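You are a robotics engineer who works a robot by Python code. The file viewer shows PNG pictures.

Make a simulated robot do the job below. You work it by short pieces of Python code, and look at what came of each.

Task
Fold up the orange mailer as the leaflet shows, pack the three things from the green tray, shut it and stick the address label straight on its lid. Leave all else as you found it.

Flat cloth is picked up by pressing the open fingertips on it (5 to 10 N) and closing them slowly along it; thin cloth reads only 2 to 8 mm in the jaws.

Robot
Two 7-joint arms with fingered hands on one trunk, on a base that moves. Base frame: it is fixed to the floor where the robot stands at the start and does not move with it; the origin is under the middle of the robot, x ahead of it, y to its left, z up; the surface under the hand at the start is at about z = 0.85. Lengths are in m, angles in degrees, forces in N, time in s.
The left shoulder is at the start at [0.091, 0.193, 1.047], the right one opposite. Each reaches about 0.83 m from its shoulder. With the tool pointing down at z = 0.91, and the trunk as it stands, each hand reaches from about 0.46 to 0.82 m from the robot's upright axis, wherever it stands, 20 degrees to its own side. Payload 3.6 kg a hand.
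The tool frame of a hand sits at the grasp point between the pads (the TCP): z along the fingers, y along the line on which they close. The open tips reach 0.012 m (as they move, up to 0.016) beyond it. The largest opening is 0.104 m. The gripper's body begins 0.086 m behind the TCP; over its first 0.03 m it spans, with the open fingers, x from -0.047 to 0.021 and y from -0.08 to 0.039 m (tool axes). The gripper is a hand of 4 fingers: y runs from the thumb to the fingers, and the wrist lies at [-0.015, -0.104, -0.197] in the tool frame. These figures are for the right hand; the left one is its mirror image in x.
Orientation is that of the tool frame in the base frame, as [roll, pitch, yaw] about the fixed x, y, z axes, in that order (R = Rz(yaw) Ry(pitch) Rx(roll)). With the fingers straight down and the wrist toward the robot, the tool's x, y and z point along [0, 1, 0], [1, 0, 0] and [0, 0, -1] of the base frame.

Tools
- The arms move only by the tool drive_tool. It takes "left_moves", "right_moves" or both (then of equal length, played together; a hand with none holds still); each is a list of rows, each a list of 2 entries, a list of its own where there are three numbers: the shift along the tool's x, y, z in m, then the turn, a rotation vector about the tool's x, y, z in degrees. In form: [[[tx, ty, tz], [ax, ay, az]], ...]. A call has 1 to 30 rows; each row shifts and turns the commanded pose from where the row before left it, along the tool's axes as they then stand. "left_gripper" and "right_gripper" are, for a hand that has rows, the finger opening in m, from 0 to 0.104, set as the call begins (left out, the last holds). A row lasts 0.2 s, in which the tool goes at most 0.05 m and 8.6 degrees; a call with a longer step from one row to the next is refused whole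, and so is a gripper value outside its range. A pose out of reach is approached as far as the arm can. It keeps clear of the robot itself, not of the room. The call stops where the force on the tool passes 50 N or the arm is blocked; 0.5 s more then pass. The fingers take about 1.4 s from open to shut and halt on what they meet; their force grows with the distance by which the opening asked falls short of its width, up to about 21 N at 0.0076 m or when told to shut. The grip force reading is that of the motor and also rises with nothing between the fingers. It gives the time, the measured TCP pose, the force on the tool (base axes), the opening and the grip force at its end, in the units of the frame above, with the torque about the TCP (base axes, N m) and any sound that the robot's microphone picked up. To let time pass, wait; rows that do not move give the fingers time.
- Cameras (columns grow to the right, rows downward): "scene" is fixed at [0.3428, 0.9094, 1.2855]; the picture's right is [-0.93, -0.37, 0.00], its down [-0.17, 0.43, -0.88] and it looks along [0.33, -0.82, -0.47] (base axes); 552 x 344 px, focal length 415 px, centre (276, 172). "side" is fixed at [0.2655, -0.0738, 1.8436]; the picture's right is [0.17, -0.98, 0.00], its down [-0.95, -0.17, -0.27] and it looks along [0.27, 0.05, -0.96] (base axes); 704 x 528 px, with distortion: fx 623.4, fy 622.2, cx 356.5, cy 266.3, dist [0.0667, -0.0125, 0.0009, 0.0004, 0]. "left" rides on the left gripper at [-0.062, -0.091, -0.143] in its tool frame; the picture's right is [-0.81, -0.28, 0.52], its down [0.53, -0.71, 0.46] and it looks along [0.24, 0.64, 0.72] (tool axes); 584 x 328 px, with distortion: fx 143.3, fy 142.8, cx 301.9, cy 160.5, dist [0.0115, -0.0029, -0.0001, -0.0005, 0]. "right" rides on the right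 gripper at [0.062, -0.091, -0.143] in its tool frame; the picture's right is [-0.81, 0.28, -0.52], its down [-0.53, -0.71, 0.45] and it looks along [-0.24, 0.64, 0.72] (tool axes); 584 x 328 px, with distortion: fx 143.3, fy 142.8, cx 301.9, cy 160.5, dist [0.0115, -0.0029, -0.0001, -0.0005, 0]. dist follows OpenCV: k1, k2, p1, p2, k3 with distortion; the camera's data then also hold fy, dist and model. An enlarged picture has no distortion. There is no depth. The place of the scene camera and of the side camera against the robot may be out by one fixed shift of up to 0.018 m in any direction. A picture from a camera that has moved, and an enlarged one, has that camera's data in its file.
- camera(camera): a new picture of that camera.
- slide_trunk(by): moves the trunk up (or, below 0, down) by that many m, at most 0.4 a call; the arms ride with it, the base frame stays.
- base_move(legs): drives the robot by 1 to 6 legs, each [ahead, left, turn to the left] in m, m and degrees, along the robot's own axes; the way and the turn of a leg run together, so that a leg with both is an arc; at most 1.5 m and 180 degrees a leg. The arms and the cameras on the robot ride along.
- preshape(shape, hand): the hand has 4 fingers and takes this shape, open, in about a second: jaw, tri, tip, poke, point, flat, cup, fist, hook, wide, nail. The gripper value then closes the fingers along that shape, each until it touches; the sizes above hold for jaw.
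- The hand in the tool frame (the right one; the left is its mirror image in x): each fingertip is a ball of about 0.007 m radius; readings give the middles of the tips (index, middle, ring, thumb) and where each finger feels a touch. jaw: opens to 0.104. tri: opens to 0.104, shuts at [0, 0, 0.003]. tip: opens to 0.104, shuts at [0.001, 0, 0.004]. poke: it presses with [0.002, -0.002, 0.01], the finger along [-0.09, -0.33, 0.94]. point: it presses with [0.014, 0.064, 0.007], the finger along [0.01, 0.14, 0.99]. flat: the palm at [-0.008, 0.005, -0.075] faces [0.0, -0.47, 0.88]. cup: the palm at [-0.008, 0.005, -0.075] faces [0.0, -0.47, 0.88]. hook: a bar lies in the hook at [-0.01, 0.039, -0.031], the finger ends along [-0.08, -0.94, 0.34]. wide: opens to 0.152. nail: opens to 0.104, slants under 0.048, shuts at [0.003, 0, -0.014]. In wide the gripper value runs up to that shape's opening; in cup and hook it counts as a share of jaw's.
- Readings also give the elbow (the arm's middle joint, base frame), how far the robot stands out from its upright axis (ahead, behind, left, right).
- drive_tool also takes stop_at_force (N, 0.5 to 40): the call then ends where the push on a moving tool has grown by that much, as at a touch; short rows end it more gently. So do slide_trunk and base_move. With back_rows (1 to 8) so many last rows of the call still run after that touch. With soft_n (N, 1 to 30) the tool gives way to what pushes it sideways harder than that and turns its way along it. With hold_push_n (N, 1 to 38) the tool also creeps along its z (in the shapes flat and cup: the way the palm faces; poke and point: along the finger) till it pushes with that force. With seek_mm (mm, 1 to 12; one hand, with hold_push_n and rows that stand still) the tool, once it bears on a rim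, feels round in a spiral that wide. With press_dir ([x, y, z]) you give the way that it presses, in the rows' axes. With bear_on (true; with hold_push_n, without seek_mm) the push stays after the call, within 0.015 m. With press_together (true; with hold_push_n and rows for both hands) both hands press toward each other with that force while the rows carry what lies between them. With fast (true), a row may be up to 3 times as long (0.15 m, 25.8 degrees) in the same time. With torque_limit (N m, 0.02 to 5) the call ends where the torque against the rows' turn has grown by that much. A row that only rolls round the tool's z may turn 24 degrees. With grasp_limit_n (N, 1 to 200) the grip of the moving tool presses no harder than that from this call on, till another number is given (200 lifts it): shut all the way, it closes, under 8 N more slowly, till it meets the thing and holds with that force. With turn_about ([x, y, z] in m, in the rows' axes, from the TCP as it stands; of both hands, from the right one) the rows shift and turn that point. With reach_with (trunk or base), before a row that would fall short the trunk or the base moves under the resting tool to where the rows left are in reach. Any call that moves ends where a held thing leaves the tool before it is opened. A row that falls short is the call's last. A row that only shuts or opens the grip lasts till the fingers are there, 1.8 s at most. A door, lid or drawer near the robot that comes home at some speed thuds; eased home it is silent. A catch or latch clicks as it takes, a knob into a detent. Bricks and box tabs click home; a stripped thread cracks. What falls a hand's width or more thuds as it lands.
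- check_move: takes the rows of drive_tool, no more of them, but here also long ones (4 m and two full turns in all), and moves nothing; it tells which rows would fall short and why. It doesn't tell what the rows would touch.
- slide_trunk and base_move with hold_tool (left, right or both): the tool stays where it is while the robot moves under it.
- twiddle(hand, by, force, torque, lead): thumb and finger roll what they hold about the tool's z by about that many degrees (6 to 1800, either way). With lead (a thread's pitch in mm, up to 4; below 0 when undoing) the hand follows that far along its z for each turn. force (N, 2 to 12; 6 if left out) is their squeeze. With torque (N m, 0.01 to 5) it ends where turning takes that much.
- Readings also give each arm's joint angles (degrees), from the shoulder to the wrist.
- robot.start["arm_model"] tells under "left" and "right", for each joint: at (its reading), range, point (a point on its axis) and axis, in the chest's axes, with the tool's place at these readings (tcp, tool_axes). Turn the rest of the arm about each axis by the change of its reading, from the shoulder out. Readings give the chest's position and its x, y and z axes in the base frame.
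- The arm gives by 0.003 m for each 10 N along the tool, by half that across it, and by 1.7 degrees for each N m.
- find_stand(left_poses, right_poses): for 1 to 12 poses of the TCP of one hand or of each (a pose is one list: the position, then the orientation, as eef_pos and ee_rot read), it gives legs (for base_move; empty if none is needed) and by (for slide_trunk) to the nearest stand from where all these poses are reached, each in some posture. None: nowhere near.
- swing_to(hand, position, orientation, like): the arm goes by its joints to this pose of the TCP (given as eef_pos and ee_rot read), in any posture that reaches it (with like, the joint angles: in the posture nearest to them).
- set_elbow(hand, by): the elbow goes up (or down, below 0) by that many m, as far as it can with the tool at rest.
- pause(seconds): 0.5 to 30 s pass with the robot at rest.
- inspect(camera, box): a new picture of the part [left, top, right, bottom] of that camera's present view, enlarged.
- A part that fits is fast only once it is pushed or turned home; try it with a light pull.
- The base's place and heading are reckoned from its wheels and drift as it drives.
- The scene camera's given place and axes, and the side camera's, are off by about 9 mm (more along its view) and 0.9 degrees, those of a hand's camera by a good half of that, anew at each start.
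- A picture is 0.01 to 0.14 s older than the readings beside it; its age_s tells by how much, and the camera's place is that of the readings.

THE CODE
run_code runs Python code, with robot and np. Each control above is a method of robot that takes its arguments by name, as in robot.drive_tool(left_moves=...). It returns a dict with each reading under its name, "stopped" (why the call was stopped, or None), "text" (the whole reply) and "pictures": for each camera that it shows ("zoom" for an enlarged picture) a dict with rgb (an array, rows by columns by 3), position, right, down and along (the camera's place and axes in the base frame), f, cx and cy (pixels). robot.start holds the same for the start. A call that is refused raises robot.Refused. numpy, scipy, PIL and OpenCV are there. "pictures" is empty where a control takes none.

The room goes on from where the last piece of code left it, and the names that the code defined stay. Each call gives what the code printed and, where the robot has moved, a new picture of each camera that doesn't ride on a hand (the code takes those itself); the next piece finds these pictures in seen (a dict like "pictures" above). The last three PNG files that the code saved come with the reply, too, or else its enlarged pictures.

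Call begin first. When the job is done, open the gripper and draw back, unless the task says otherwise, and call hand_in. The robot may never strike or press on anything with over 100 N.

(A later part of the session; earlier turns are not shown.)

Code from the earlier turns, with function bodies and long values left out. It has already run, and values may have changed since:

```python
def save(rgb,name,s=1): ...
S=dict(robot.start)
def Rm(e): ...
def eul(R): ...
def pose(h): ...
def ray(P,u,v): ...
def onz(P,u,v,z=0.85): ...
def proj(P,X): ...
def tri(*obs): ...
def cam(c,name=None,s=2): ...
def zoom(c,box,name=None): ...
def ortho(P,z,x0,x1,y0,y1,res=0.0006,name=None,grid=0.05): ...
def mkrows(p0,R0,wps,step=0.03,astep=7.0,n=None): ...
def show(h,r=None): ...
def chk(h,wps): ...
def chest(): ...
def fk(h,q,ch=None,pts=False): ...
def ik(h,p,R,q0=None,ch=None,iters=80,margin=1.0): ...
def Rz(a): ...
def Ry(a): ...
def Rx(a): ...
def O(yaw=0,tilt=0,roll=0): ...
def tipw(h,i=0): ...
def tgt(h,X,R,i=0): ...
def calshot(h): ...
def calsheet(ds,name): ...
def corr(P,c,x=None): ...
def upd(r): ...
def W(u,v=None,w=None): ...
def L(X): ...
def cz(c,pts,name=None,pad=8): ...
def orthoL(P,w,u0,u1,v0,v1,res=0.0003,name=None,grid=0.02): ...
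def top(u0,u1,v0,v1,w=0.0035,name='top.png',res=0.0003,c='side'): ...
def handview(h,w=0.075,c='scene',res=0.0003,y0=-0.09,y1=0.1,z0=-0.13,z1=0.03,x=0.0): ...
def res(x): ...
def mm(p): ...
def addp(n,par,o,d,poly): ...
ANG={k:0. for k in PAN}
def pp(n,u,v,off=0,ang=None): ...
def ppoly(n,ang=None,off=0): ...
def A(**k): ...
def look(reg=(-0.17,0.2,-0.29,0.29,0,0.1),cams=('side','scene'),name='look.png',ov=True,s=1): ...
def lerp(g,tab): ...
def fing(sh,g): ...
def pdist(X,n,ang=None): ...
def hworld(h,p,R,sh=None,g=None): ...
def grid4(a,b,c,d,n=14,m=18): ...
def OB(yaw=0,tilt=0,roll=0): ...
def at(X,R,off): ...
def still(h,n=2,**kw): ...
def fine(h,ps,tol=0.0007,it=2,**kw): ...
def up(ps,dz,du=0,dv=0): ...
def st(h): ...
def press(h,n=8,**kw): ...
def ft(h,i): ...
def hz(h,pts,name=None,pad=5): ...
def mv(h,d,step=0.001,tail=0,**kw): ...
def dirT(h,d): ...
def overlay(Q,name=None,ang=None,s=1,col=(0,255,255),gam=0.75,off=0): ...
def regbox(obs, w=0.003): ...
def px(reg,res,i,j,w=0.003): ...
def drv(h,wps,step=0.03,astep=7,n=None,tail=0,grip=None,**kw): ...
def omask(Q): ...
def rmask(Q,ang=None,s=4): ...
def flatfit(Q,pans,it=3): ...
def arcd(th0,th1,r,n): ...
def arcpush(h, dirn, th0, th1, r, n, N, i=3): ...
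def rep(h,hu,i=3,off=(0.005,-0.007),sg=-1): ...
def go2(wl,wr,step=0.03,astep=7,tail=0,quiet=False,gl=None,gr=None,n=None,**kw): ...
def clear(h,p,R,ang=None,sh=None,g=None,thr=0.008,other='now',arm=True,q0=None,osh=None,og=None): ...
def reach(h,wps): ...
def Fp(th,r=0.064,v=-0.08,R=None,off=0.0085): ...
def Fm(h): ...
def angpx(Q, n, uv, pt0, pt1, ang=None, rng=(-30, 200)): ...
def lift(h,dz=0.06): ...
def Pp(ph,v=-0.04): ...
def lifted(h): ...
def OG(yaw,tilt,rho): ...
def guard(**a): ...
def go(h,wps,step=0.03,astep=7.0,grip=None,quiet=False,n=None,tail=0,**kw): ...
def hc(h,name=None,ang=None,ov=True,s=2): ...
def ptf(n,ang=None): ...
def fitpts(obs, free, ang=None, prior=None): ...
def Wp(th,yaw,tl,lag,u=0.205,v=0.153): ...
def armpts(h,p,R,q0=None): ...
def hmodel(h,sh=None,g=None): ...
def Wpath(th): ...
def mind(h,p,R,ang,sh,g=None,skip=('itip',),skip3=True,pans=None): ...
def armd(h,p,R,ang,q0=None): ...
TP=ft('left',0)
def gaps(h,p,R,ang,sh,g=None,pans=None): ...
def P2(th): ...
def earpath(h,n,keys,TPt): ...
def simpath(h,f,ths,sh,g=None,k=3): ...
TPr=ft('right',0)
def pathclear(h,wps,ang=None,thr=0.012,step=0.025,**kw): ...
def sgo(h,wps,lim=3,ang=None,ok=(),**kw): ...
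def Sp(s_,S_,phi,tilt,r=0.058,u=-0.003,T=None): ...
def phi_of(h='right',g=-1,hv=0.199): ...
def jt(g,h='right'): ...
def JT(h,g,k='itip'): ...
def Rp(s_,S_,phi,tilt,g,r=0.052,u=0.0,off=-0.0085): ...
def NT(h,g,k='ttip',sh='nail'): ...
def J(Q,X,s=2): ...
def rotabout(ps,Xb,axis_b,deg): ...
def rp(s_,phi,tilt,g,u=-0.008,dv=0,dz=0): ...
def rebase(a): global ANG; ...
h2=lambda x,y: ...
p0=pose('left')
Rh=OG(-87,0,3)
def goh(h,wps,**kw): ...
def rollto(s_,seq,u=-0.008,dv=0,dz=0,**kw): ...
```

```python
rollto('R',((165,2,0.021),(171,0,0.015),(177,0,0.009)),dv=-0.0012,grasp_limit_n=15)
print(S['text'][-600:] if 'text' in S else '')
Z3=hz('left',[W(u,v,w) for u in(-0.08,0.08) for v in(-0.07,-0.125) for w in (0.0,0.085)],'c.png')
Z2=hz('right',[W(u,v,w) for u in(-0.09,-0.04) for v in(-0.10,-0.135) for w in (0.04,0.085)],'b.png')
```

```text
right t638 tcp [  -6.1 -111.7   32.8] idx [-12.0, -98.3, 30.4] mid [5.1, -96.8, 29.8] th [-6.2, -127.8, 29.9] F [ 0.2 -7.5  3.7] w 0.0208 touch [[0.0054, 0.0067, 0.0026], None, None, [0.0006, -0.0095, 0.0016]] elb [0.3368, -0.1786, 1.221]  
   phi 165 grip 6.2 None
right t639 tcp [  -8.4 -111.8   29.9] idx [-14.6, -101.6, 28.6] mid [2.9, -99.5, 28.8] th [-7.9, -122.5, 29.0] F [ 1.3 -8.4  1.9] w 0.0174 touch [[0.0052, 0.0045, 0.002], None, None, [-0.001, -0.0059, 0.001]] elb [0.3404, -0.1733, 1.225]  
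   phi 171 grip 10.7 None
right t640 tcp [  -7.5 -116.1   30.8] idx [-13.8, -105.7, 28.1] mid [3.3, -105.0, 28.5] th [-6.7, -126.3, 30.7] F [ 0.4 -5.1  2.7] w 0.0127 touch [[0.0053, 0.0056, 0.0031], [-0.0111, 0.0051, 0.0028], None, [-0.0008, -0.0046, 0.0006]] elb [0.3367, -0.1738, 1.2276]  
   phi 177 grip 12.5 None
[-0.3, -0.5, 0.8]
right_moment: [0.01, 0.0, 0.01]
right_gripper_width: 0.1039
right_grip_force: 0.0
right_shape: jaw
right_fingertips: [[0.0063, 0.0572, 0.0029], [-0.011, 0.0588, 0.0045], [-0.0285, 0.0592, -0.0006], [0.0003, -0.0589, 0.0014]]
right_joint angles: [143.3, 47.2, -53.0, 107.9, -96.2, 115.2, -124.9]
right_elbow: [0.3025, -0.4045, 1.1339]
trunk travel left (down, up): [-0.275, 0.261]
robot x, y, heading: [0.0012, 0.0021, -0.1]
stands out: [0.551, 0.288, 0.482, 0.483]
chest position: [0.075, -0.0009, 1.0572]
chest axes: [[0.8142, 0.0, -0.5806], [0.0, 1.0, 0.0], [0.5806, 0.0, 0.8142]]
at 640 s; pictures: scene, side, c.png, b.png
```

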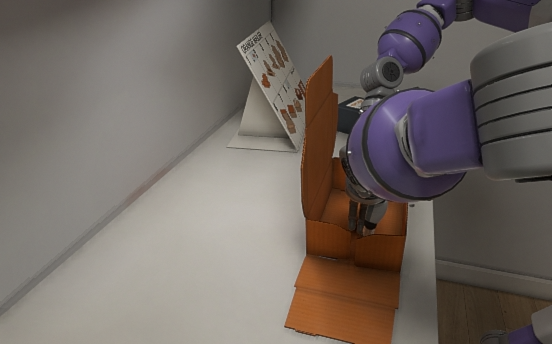

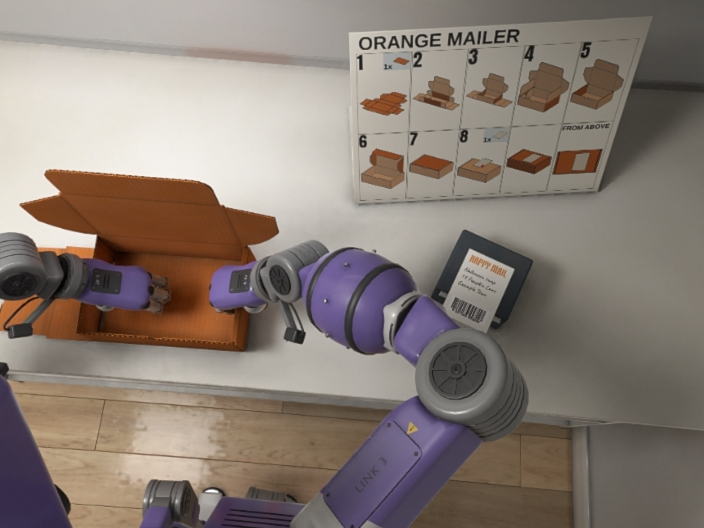

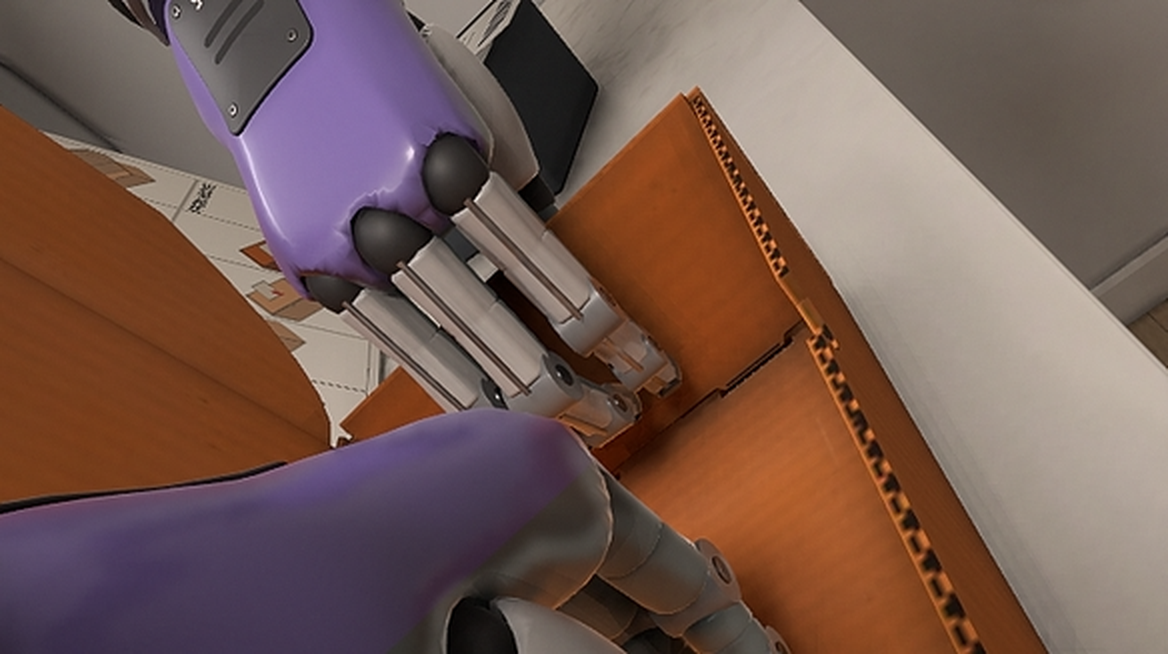

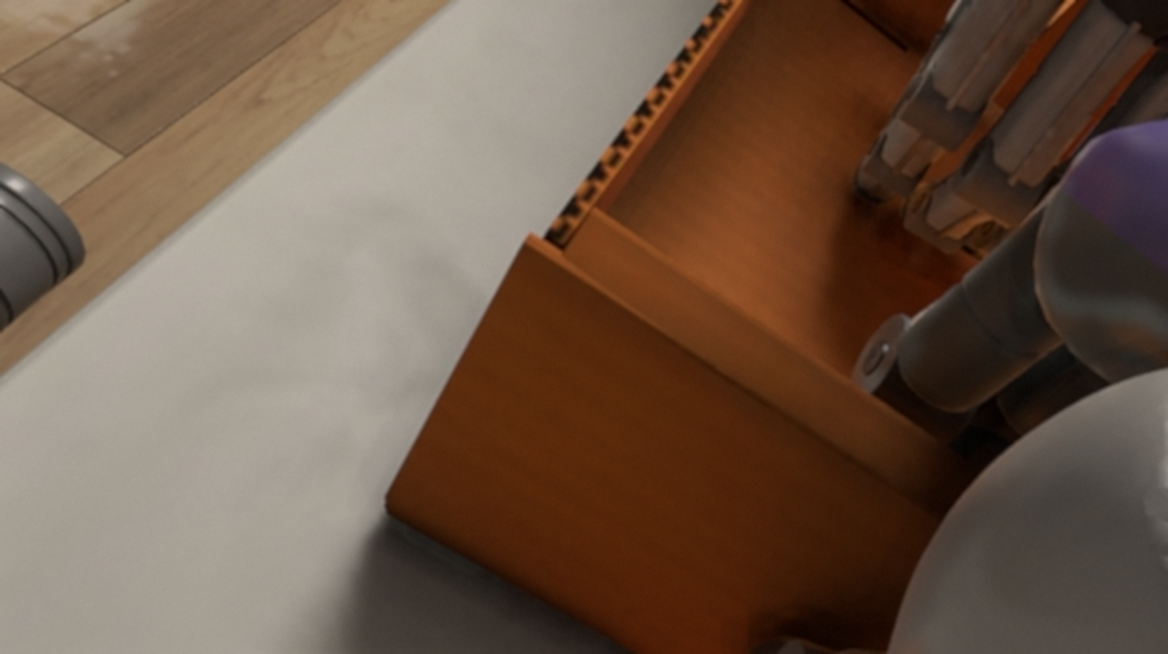

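```python
r=still('right',3,right_gripper=0.0,grasp_limit_n=200);st('right');print(r['text'][:1500]);print([k for k in r if 'right' not in k and 'left' not in k])
Z3=hz('left',[W(u,v,w) for u in(-0.07,-0.01) for v in(-0.1,-0.125) for w in (0.0,0.02)],'c.png')
```

```text
right t641 tcp [  -7.4 -116.    30.8] idx [-13.4, -107.2, 27.6] mid [4.0, -105.5, 28.7] th [-7.5, -124.9, 29.5] F [ 0.2 -4.2  5.3] w 0.0105 touch [[0.0063, 0.0046, 0.0034], [-0.0113, 0.0045, 0.0022], [-0.0268, 0.0054, -0.0014], [-0.0002, -0.005, 0.0005]] elb [0.3367, -0.1738, 1.2276]  
time: 641.1
left_eef_pos: [0.4183, 0.3042, 0.865]
left_ee_rot: [179.8, -2.9, 8.1]
left_wrist_force: [-0.6, -0.4, 17.0]
left_mean force: [-0.6, -0.2, 17.45]
left_still pressing with: 18
left_moment: [0.05, 0.11, 0.03]
left_gripper_width: 0.0189
left_grip_force: 0.0
left_shape: jaw
left_fingertips: [[-0.0062, 0.0173, 0.004], [0.0111, 0.0163, 0.004], [0.0282, 0.0184, 0.0002], [0.0, -0.0166, 0.0036]]
left_touch: [[-0.0098, 0.0172, 0.0119], -, -, [-0.0036, -0.02, 0.0128]]
left_joint angles: [-46.5, 134.0, 48.0, 115.2, 112.3, -23.8, -41.1]
left_elbow: [0.2711, 0.6112, 1.2171]
right_eef_pos: [0.4398, 0.1383, 0.8808]
right_ee_rot: [179.8, 0.0, -174.6]
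right_wrist_force: [0.6, -4.2, 5.3]
right_mean force: [1.37, -4.28, 3.14]
right_moment: [-0.03, 0.01, 0.04]
right_gripper_width: 0.0105
right_grip_force: 20.8
right_shape: jaw
right_fingertips: [[0.0059, 0.0088, 0.0032], [-0.0115, 0.0104, 0.0021], [-0.0278, 0.0103, -0.0014], [0.0001, -0.0089, 0.0013]]
right_touch: [[0.0063, 0.0046, 0.0034], [-0.0113, 0.0045, 0.0022], [-0.0268, 0.0054, -0.0014], [-0.0002, -0.005, 0.0005]]
right_joint angles: [-45.3, 137.5, 49.1, 109.6, 129.2, -30.2, -56.7]
right_elbow: [0.3367, -0.1738, 1.2276]
right joints allow a turn about the tool's z of: [20.0, -50.0]
trunk travel left (down, up): [-0.406, 0.13]
robot x, y, heading: [0.0003, 0.1884, 4.3]
stands out: [0.512, 0.26, 0.478, 0.465]
chest position: [0.0517, 0.1914, 1.1822]
chest axes: [[0.8829, 0.0647, -0.4651], [-0.0728, 0.9973, 0.0005], [0.4639, 0.0334,
['stopped', 'text', 'time', 'robot x, y, heading', 'stands out', 'chest position', 'chest axes', 'stops so far', 'pictures']
at 641 s; pictures: scene, side, c.png
```

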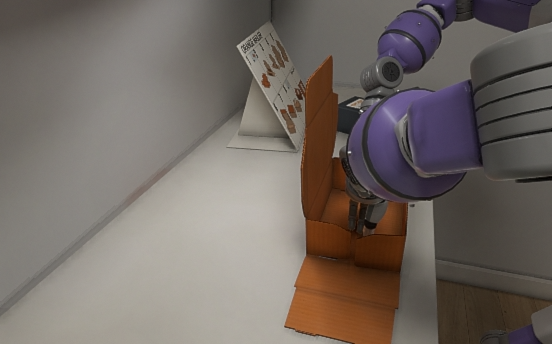

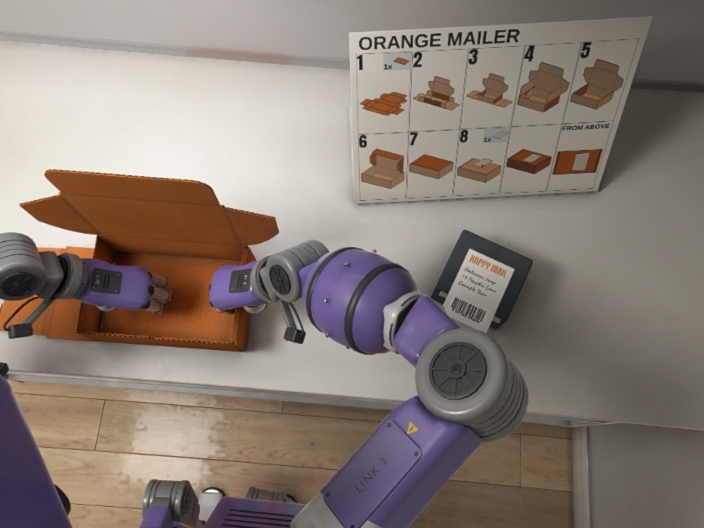

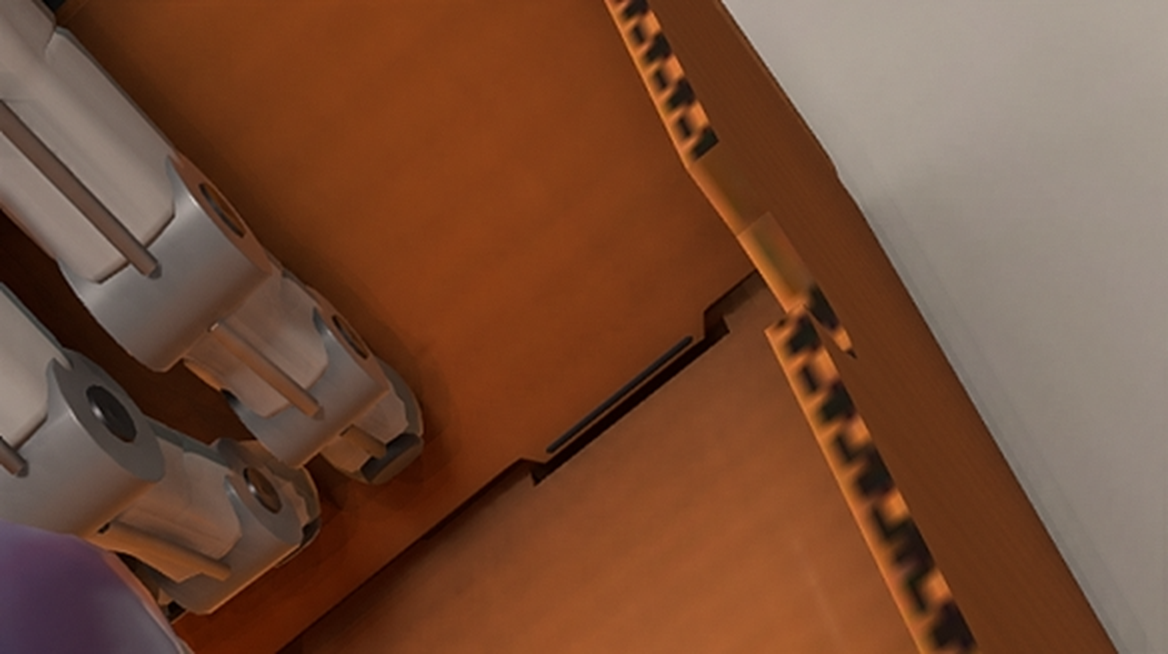

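```python
print({k:v for k,v in S.items() if 'right' not in k and 'left' not in k and k not in('text','_text','pictures','arm_model')})
KNOWN=set(S)
def upd(r):
    for h in('left','right'):S[h+'_touch']=None
    for k,v in r.items():
        if k not in('pictures','text'):
            S[k]=v
            if any(w in k.lower() for w in('sound','heard','micro','click')): print('  >>>',k,v)
    for l in r['text'].split('\n'):
        if any(w in l.lower() for w in('click','thud','crack','sound','heard','snap')): print('  >>',l)
    S['_text']=r['text']
    return r
for i in range(3):
    r=mv('right',[0,-0.0004,-0.002],step=0.002,tail=1)
    if S['right_wrist_force'][2]>15:break
Z3=hz('left',[W(u,v,w) for u in(-0.07,-0.01) for v in(-0.1,-0.125) for w in (0.0,0.02)],'c.png')
```

```text
{'stopped': None, 'time': 641.1, 'robot x, y, heading': [0.0003, 0.1884, 4.3], 'stands out': [0.512, 0.26, 0.478, 0.465], 'chest position': [0.0517, 0.1914, 1.1822], 'chest axes': [[0.8829, 0.0647, -0.4651], [-0.0728, 0.9973, 0.0005], [0.4639, 0.0334, 0.8852]], 'stops so far': 1}
right t642 tcp [  -7.3 -115.9   30.6] idx [-13.2, -107.1, 27.4] mid [4.1, -105.4, 28.6] th [-7.3, -124.8, 29.3] F [-1.  -4.4  7.5] w 0.0105 touch [[0.0057, 0.0046, 0.0035], [-0.0106, 0.0056, 0.0016], [-0.027, 0.0049, -0.001], [0.0003, -0.0049, 0.0012]] elb [0.3367, -0.1738, 1.2276]  
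right t643 tcp [  -7.9 -115.7   29.8] idx [-13.8, -106.9, 26.6] mid [3.6, -106.4, 27.2] th [-7.9, -124.6, 28.5] F [ 0.1 -3.6 11.6] w 0.0108 touch [[0.0063, 0.005, 0.0031], [-0.0107, 0.0049, 0.0011], [-0.0273, 0.0056, -0.0013], [0.0009, -0.0049, 0.001]] elb [0.3357, -0.1775, 1.2261]  
right t644 tcp [  -7.9 -115.7   29.5] idx [-13.8, -106.9, 26.3] mid [3.6, -106.4, 26.9] th [-7.9, -124.6, 28.1] F [-0.5 -2.8 14.3] w 0.0109 touch [[0.0057, 0.005, 0.0028], [-0.0112, 0.0049, 0.0016], [-0.0267, 0.0044, -0.001], [0.0004, -0.006, 0.0009]] elb [0.3407, -0.178, 1.2218]
at 644 s; pictures: scene, side, c.png
```

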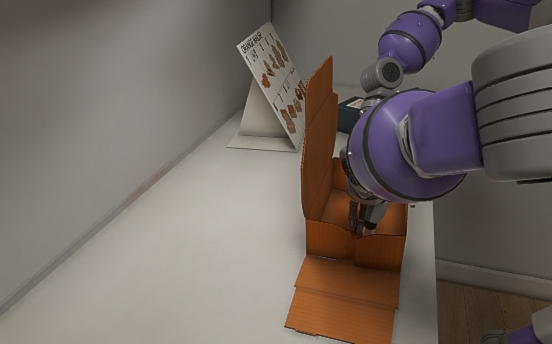

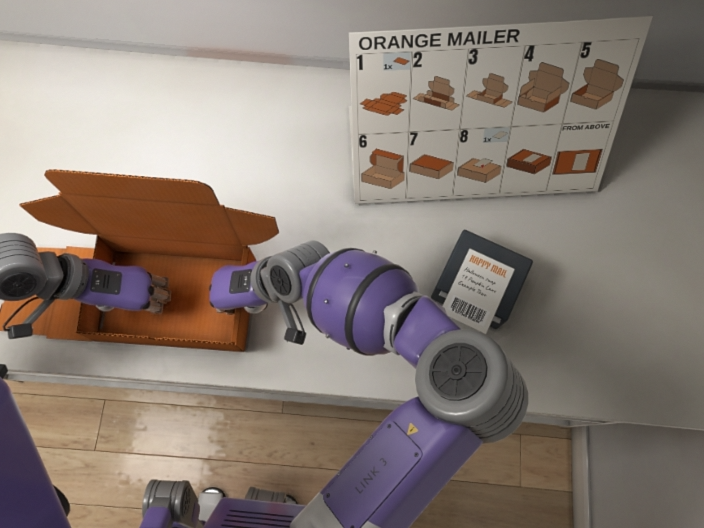

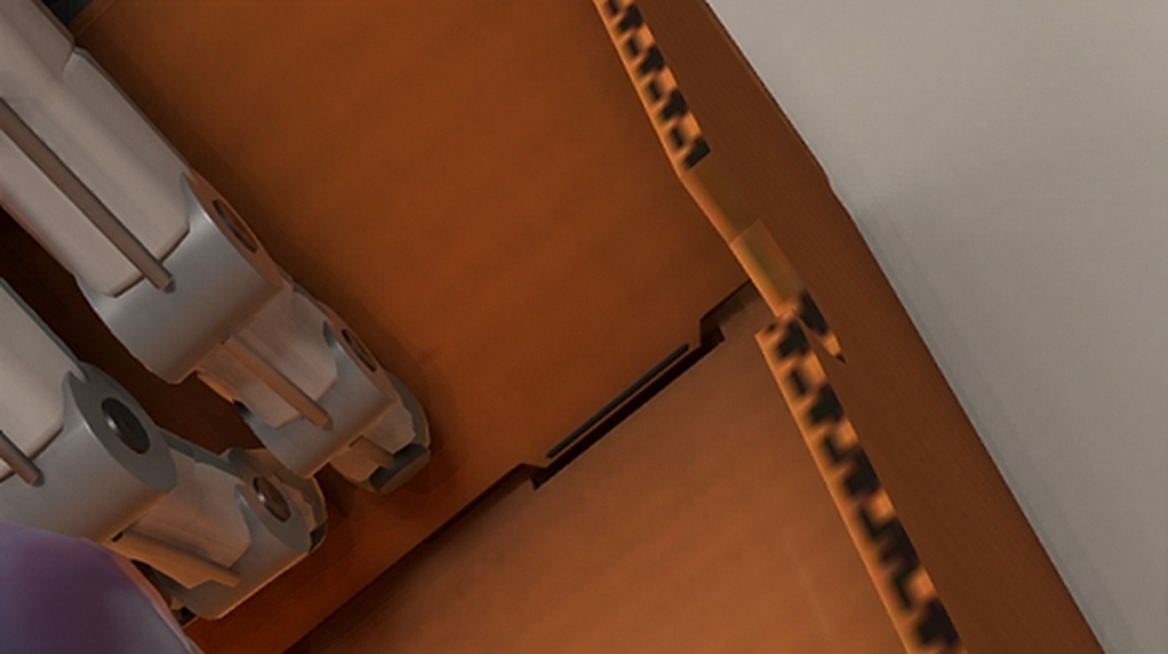

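```python
r=mv('right',[0,0,0.002],step=0.002,tail=1)
r=still('right',3,right_gripper=0.018);st('right');print(S['right_grip_force'])
Z3=hz('left',[W(u,v,w) for u in(-0.07,-0.01) for v in(-0.1,-0.125) for w in (0.0,0.02)],'c.png')
Z2=hz('right',[W(u,v,w) for u in(-0.09,-0.04) for v in(-0.10,-0.135) for w in (0.04,0.085)],'b.png')
```

```text
right t645 tcp [  -7.8 -115.6   29.8] idx [-13.7, -106.8, 26.6] mid [2.2, -106.4, 27.4] th [-7.8, -124.5, 28.5] F [ 1.2 -2.7 11.7] w 0.0109 touch [[0.0051, 0.0051, 0.0031], [-0.0102, 0.0048, 0.0025], [-0.0266, 0.0042, -0.0009], [0.0002, -0.0049, 0.0009]] elb [0.3406, -0.1762, 1.2259]  
right t647 tcp [  -8.1 -113.9   30.6] idx [-12.8, -100.6, 27.7] mid [2.6, -99.8, 28.6] th [-7.6, -126.9, 29.7] F [-1.6  1.2  0. ] w 0.0204 touch [[0.0039, 0.0078, 0.0048], [-0.0108, 0.007, 0.0032], None, None] elb [0.3374, -0.177, 1.2243]  
0.0
at 647 s; pictures: scene, side, c.png, b.png
```

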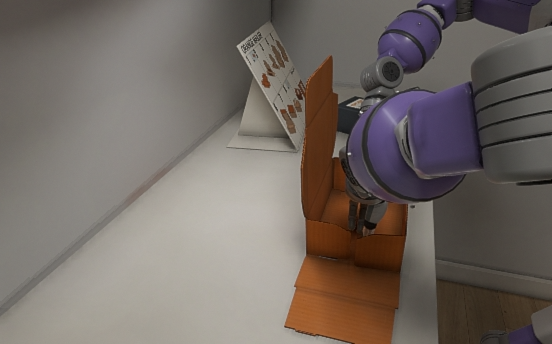

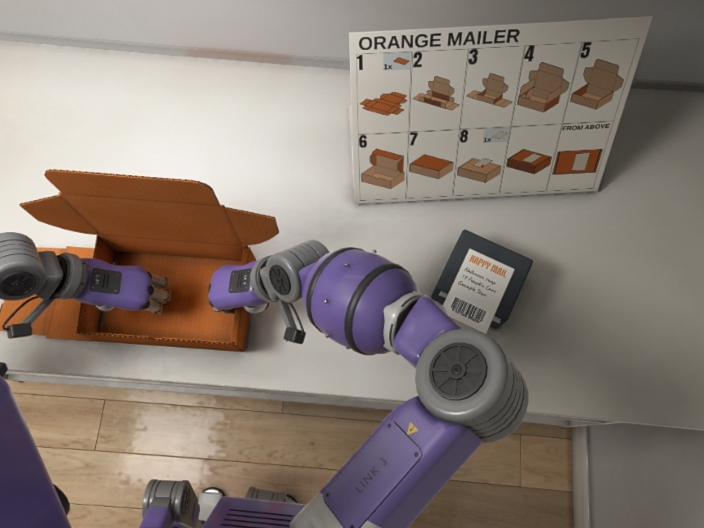

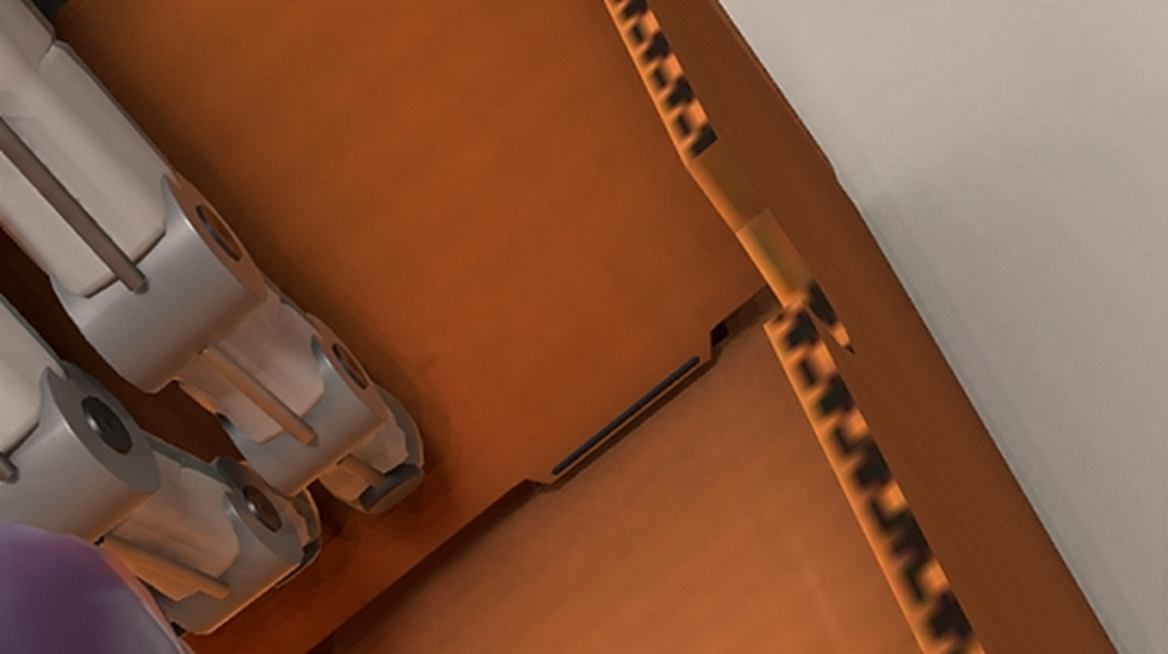

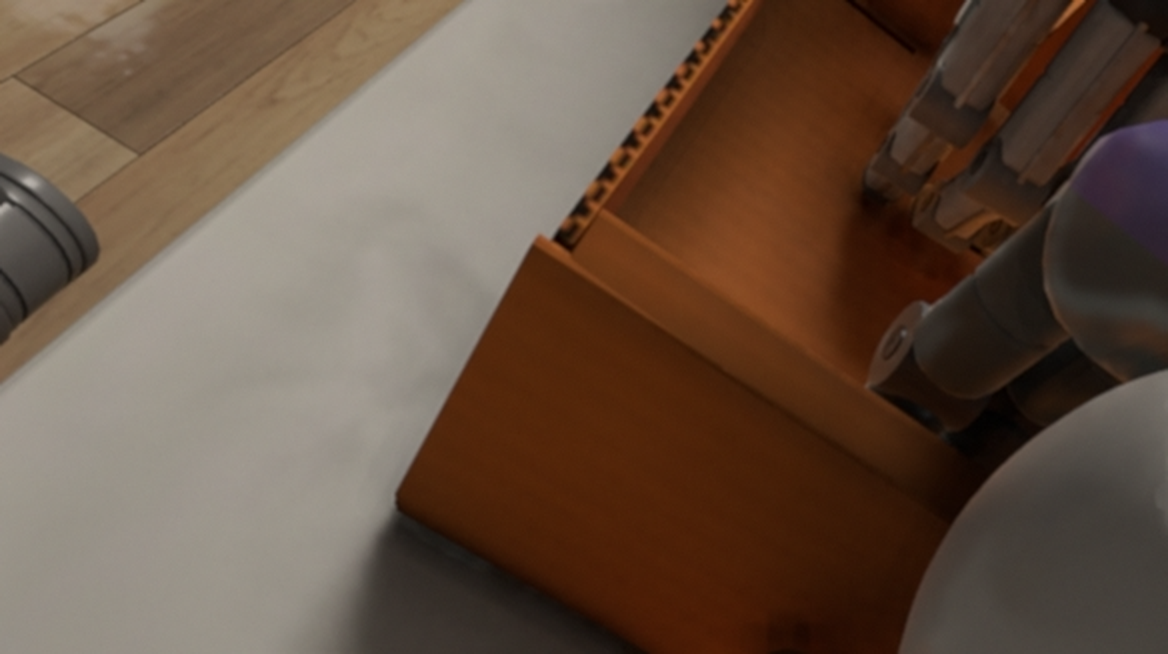

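```python
print(TP,TPr)
a0=A(SR=90,TR=65,IR=115)
res=[]
for ur in (-0.055,-0.008,0.01,0.022):
  pr=(W(ur,-0.116,0.030),OB(90))
  c0=clear('right',*pr,ang=a0,sh='jaw',g=0.01,thr=0.004,other=None)
  print(ur,c0)
  for ul in (-0.062,-0.05,0.02,0.04):
    for yaw in (-90,-60,-30):
      for tilt in (0,10):
        for rho in (0,12):
          pl=at([ul,-0.116,0.087],OG(yaw,tilt,rho),TP)
          X,r_,N=hworld('left',*pl,'point');X2,r2,N2=hworld('right',*pr,'jaw',0.01)
          D=(np.linalg.norm(X[:,None]-X2[None],axis=2)-r_[:,None]-r2[None]).min()
          G=gaps('left',*pl,a0,'point');G.pop('itip');G.pop('i3')
          res.append((round(min(D,min(G.values())+0.005)*1000),round(D*1000),ur,ul,yaw,tilt,rho))
res.sort(reverse=True);print(res[:25])
```

```text
[-0.0133  0.0635 -0.0011] [ 0.0139  0.0646 -0.001 ]
-0.055 eFR:ttip 3, SR:ttip -1, IR:itip 2
-0.008 eFR:itip 2, SR:ttip -1, IR:itip 2
0.01 eBR:ttip 2, SR:ttip -1, IR:itip 2
0.022 eBR:ttip 2, SR:ttip -1, IR:itip 2
[(21, 58, 0.022, -0.062, -60, 0, 0), (21, 49, 0.022, -0.05, -60, 0, 0), (21, 49, 0.01, -0.062, -60, 0, 0), (21, 38, 0.01, -0.05, -60, 0, 0), (21, 32, -0.008, -0.062, -60, 0, 0), (21, 28, 0.022, -0.062, -90, 0, 0), (20, 66, 0.022, -0.062, -60, 0, 12), (20, 64, 0.022, -0.062, -30, 0, 0), (20, 63, 0.022, -0.062, -60, 10, 0), (20, 54, 0.022, -0.05, -60, 0, 12), (20, 54, 0.01, -0.062, -60, 0, 12), (20, 53, 0.022, -0.05, -30, 0, 0), (20, 53, 0.01, -0.062, -30, 0, 0), (20, 51, 0.022, -0.05, -60, 10, 0), (20, 51, 0.01, -0.062, -60, 10, 0), (20, 43, 0.01, -0.05, -60, 0, 12), (20, 41, 0.01, -0.05, -30, 0, 0), (20, 40, 0.01, -0.05, -60, 10, 0), (20, 37, -0.008, -0.062, -60, 0, 12), (20, 36, 0.022, -0.062, -90, 10, 12), (20, 36, 0.022, -0.062, -90, 0, 12), (20, 35, -0.008, -0.062, -30, 0, 0), (20, 34, -0.008, -0.062, -60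, 10, 0), (20, 30, 0.022, -0.062, -90, 10, 0), (20, 28, 0.022, -0.05, -90, 10, 12)]
at 647 s; pictures: none, as the robot has not moved
```

```python
ANG.update(SR=90,TR=65,IR=115)
goh('right',[(W(0.008,-0.1145,0.030),OB(90))],step=0.008)
still('right',3,right_gripper=0.0,grasp_limit_n=10);st('right')
lift('left',0.13)
upd(robot.preshape(shape='point',hand='left'));print(S['left_fingertips'])
for yaw in (-60,-45,-30):
    pl=at([-0.052,-0.116,0.087],OG(yaw,0,0),TP)
    print(yaw,clear('left',*pl,thr=0.01),np.round(ik('left',*pl)[0]));reach('left',[up(pl,0.04),pl,up(pl,-0.01)])
```

```text
right t648 tcp [   6.8 -115.4   24.8] idx [0.7, -100.6, 20.6] mid [17.6, -99.5, 20.9] th [6.6, -128.9, 22.8] F [-0.9  1.5  0.5] w 0.0175 touch [[0.0054, 0.0088, 0.0053], None, None, None] elb [0.3423, -0.1692, 1.2157]  
right t650 tcp [   7.5 -116.2   23.2] idx [1.5, -104.4, 20.2] mid [18.1, -103.7, 20.3] th [7.8, -124.7, 19.7] F [-0.  -2.3  0.9] w 0.0099 touch [[0.0056, 0.0059, 0.0027], [-0.0114, 0.0059, 0.0023], [-0.0274, 0.0056, -0.0003], [0.0004, -0.0036, 0.0024]] elb [0.3436, -0.1693, 1.2156]  
left t652 tcp [-13.8  52.6 136.2] idx [-18.8, 35.0, 132.2] mid [-1.7, 36.9, 132.7] th [-14.5, 70.2, 133.2] F [-0.8 -0.  -1.1] w 0.0179 touch None elb [0.2333, 0.6263, 1.268]  
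left t652 tcp [-15.9  52.4 146.5] idx [-21.0, 34.8, 142.5] mid [-3.8, 36.7, 143.0] th [-16.6, 70.0, 143.5] F [ 0.3 -0.9 -0.1] w 0.0179 touch None elb [0.2292, 0.6258, 1.2681]  
[[-0.0138, 0.0646, -0.0006], [0.0102, -0.0081, -0.0522], [0.0254, -0.0101, -0.0588], [-0.0193, 0.0344, -0.0282]]
-60 eFR:itip 6, SR:itip 3, TR:itip -2, IR:itip -0 [-45. 146.  63. 135.  55. -43.  59.]
left every row is in reach
-45 IK3, eFR:itip 6, SR:itip 3, TR:itip -2, IR:itip -0 [-65. 146.  83. 140.  47. -70.  70.]
left every row is in reach
-30 IK32, eFR:itip 6, SR:itip 3, TR:itip -2, IR:itip -0 [-65. 146.  82. 143.  44. -76.  85.]
left left hand would fall short: row 1, 2, 3 (row 1: joint 2, 4 at its end (1 is at the shoulder); short by 0.026 m and 9.0 degrees; another posture of the arm reaches the last pose; with reach_with the robot looks for a place from which the rows are in reach)
at 654 s; pictures: scene, side
```

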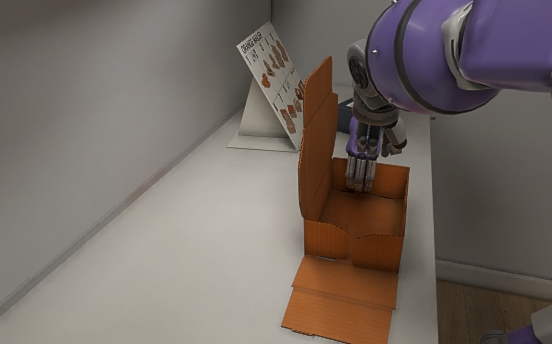

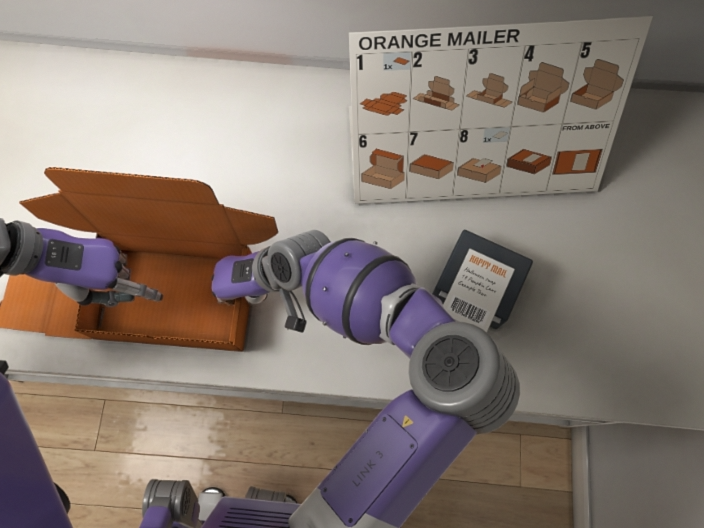

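```python
QS=cz('side',[W(u,v,w) for u in(-0.09,0.12) for v in(-0.15,0.2) for w in (0,0.08)],pad=0);overlay(QS,'a.png',s=2)
QC=cz('scene',[W(u,v,w) for u in(-0.09,0.09) for v in(-0.13,-0.08) for w in (0,0.09)],pad=0);save(QC['rgb'],'b.png',2)
```

```text
at 654 s; pictures: a.png, b.png
```

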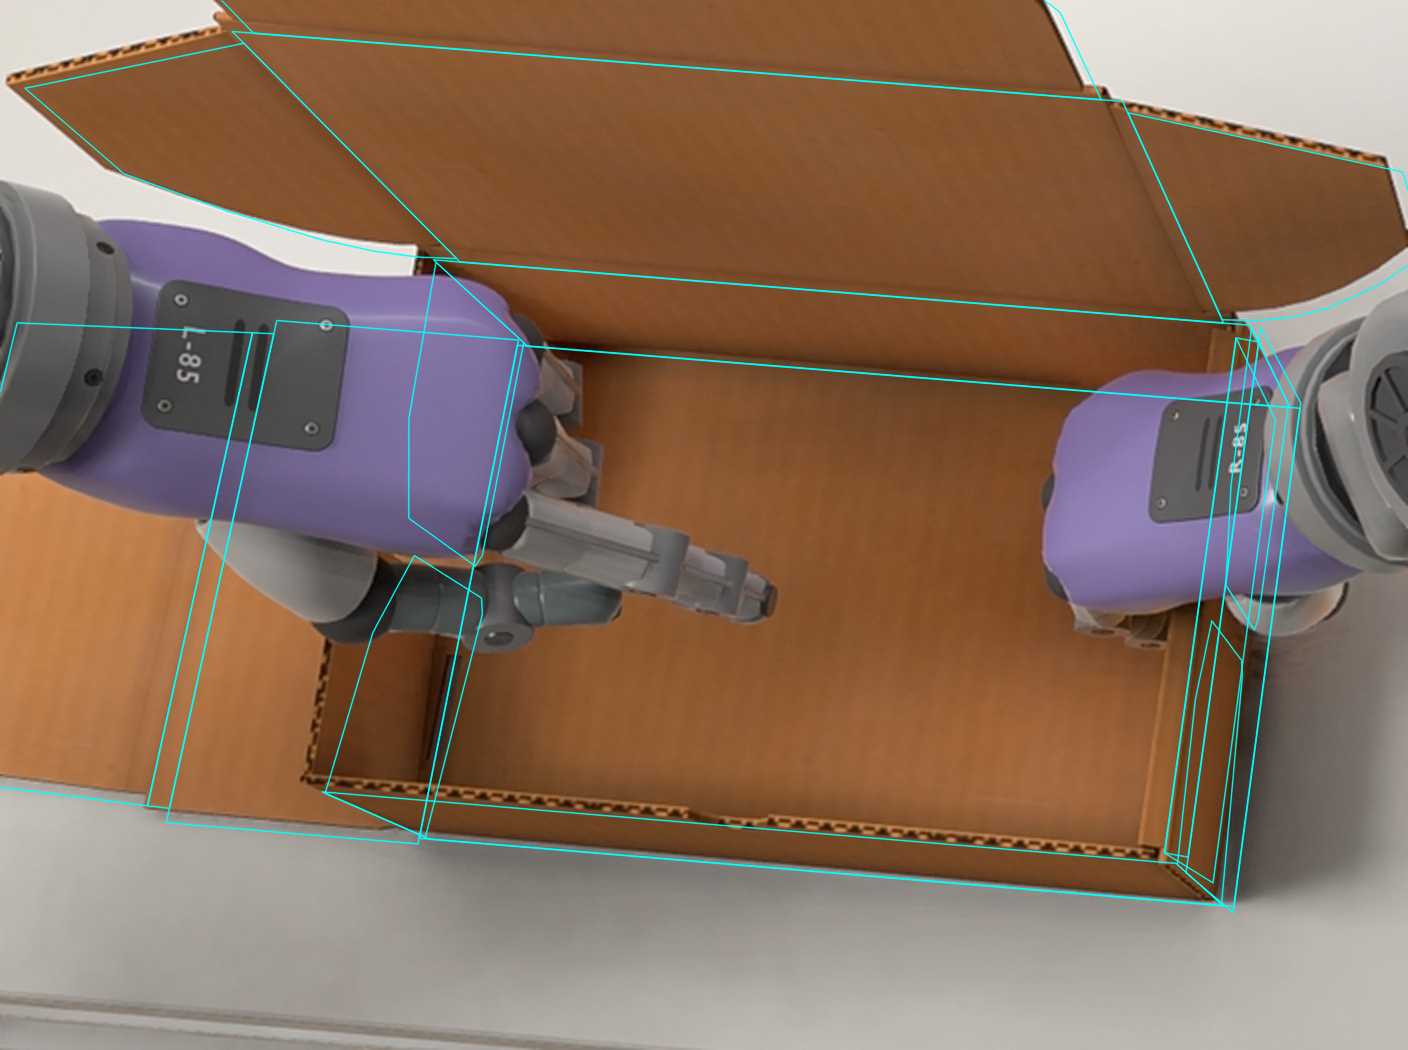

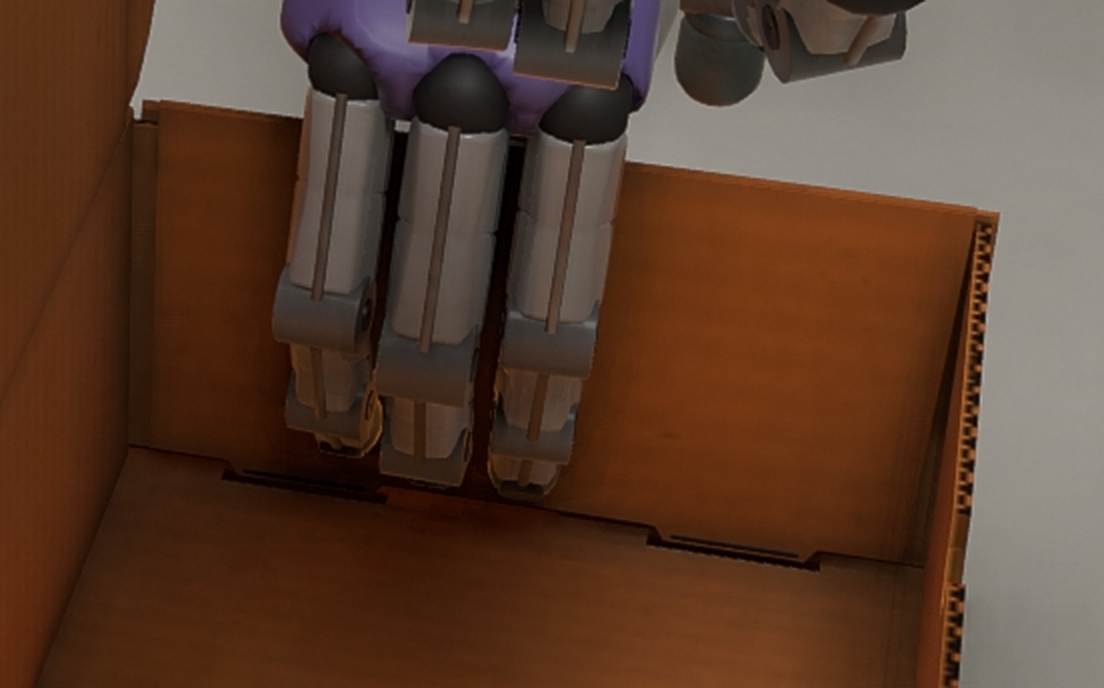

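```python
obs=[(QS,'SL',(-77.9,195.7),h2(148,807)),(QS,'F',(-151.1,117.5),h2(305,777)),(QS,'F',(-151.1,-117.5),h2(1160,853)),
(QS,'SR',(-77.9,-120.6),h2(1212,901)),(QS,'lid',(299.9,109.8),h2(217,15)),(QS,'lid',(299.9,-109.8),h2(1106,89)),(QS,'B',(150.7,117.5),h2(418,246)),
(QC,'SR',(-77.9,-195.7),h2(997,214)),(QC,'SR',(77.9,-195.7),h2(145,102)),(QC,'base',(-56,-111.5),h2(818,569)),(QC,'base',(56,-111.5),h2(222,478))]
a=fitpts(obs,['du','dv','yaw','B','F','lid','SR'],prior={'SR':2})
rebase(a);st('right')
pl=at([-0.050,-0.1155,0.0885],OG(-68,0,0),TP)
sgo('left',[up(pl,0.05,dv=0.05),up(pl,0.012)],lim=2)
fine('left',up(pl,0.008));st('left')
QC=cz('scene',[W(u,v,w) for u in(-0.09,0.09) for v in(-0.13,-0.08) for w in (0,0.11)],pad=0);save(QC['rgb'],'b.png',2)
Z2=hz('right',[W(u,v,w) for u in(-0.09,-0.03) for v in(-0.10,-0.135) for w in (0.06,0.11)],'c.png')
```

```text
{'du': 0.0026, 'dv': 0.0056, 'yaw': -0.3289, 'B': 87.904, 'F': 90.8211, 'lid': -1.4133, 'SR': 89.0905} [ 0.9  0.4  0.1 -0.1 -1.2 -0.   0.8  0.8  0.3 -0.  -0.4  0.1  0.7  0.1 -0.   0.4 -0.1 -0.1 -0.9  1.9 -0.3  1.5]
{'c': array([0.4391, 0.2599, 0.85  ]), 'a': 4.722726755843915} {'base': 0.0, 'F': 90.8, 'B': 87.9, 'lid': -1.4, 'tuck': 0.0, 'eFL': 93.0, 'eBL': 91.0, 'SL': 0.0, 'TL': 0.0, 'IL': 0.0, 'wL': 6.0, 'eFR': 92.5, 'eBR': 90.0, 'SR': 89.1, 'TR': 65.0, 'IR': 115.0, 'wR': 0.0, 'pitch': 0.0}
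right t654 tcp [   6.3 -120.7   23.9] idx [0.5, -108.8, 20.8] mid [17.8, -107.9, 21.1] th [6.6, -129.1, 20.4] F [ 0.1  0.6 -0.6] w 0.0089 touch [[0.0062, 0.0068, 0.003], [-0.0107, 0.0073, 0.0032], [-0.0285, 0.0075, 0.0004], [-0.0004, -0.0021, 0.0015]] elb [0.3419, -0.1726, 1.2152]  
path left {'TR:itip': 12.0}
left t656 tcp [-61.5 -51.8  99.1] idx [-51.3, -115.0, 99.5] mid [-54.7, -42.0, 157.0] th [-66.9, -87.7, 125.6] F [-0.7 -0.5  0.1] w 0.0 touch None elb [0.3009, 0.5602, 1.271]  
left t657 tcp [-60.2 -52.1  93.2] idx [-50.1, -115.3, 93.6] mid [-53.3, -42.3, 151.1] th [-65.6, -88.0, 119.7] F [-0.4  0.4 -1. ] w 0.0 touch None elb [0.302, 0.562, 1.2606]
at 657 s; pictures: scene, side, b.png, c.png
```

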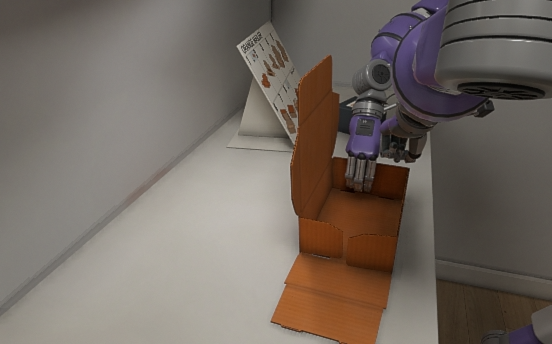

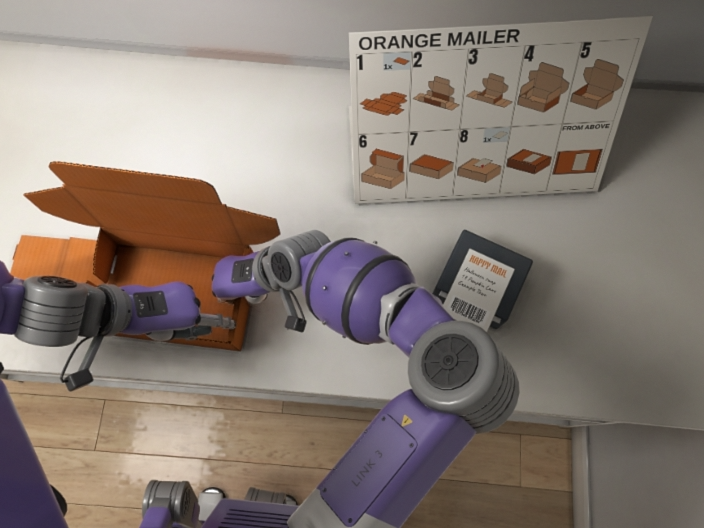

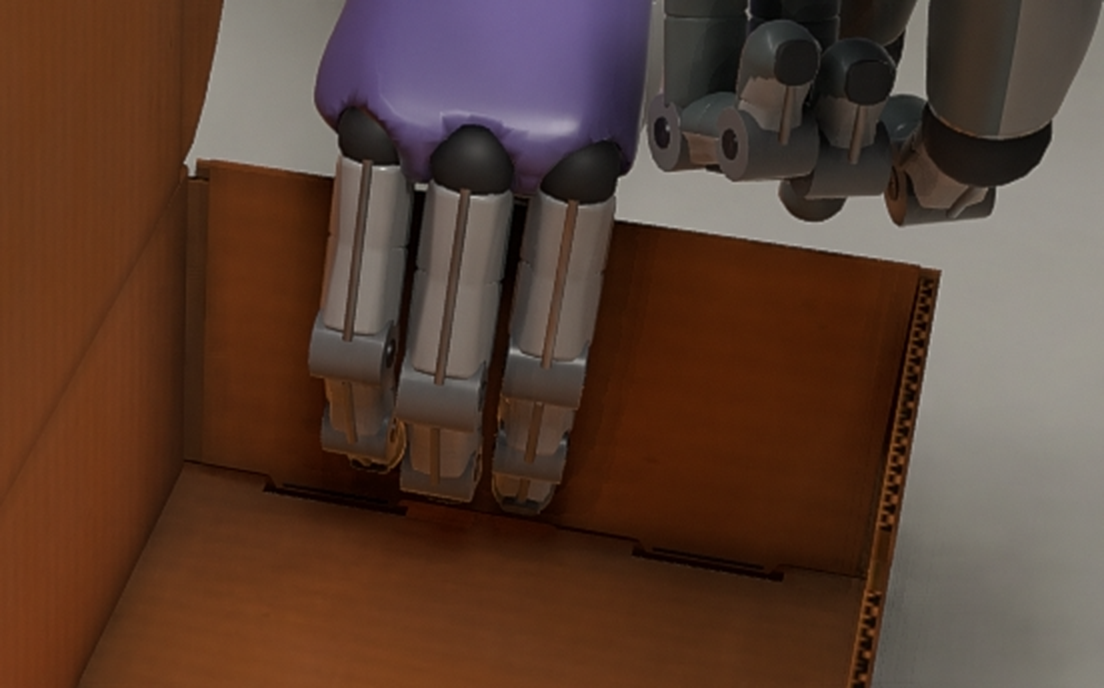

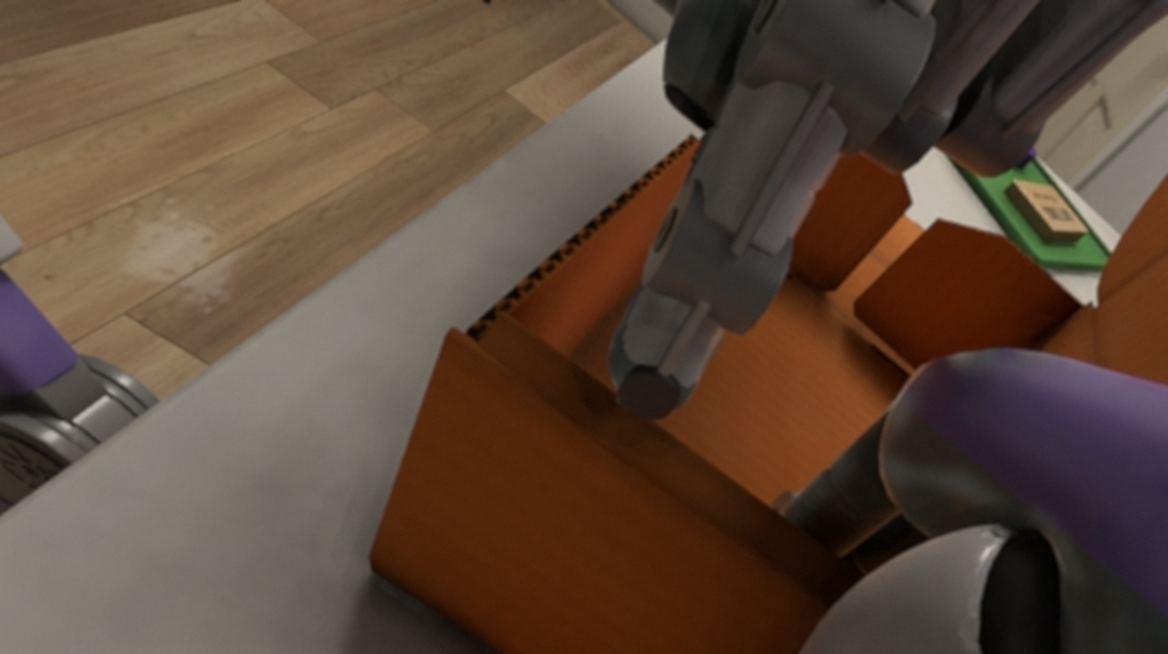

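```python
QS=cz('side',[W(u,v,w) for u in(-0.09,0.12) for v in(-0.15,0.29) for w in (0,0.08)],pad=0);overlay(QS,'a.png',s=2)
QC2=cz('scene',[W(u,v,w) for u in(-0.09,0.12) for v in(-0.13,0.29) for w in (0,0.08)],pad=0);overlay(QC2,'b.png',s=2)
st('right')
```

```text
right t657 tcp [   6.3 -120.7   23.7] idx [0.9, -108.3, 20.1] mid [17.9, -109.0, 21.0] th [6.8, -129.1, 22.2] F [-0.2 -0.8 -0.6] w 0.009 touch [[0.0063, 0.0068, 0.004], [-0.0106, 0.0057, 0.0032], [-0.0269, 0.0064, -0.0015], [0.0005, -0.002, 0.0022]] elb [0.3444, -0.1713, 1.2196]
at 657 s; pictures: a.png, b.png
```

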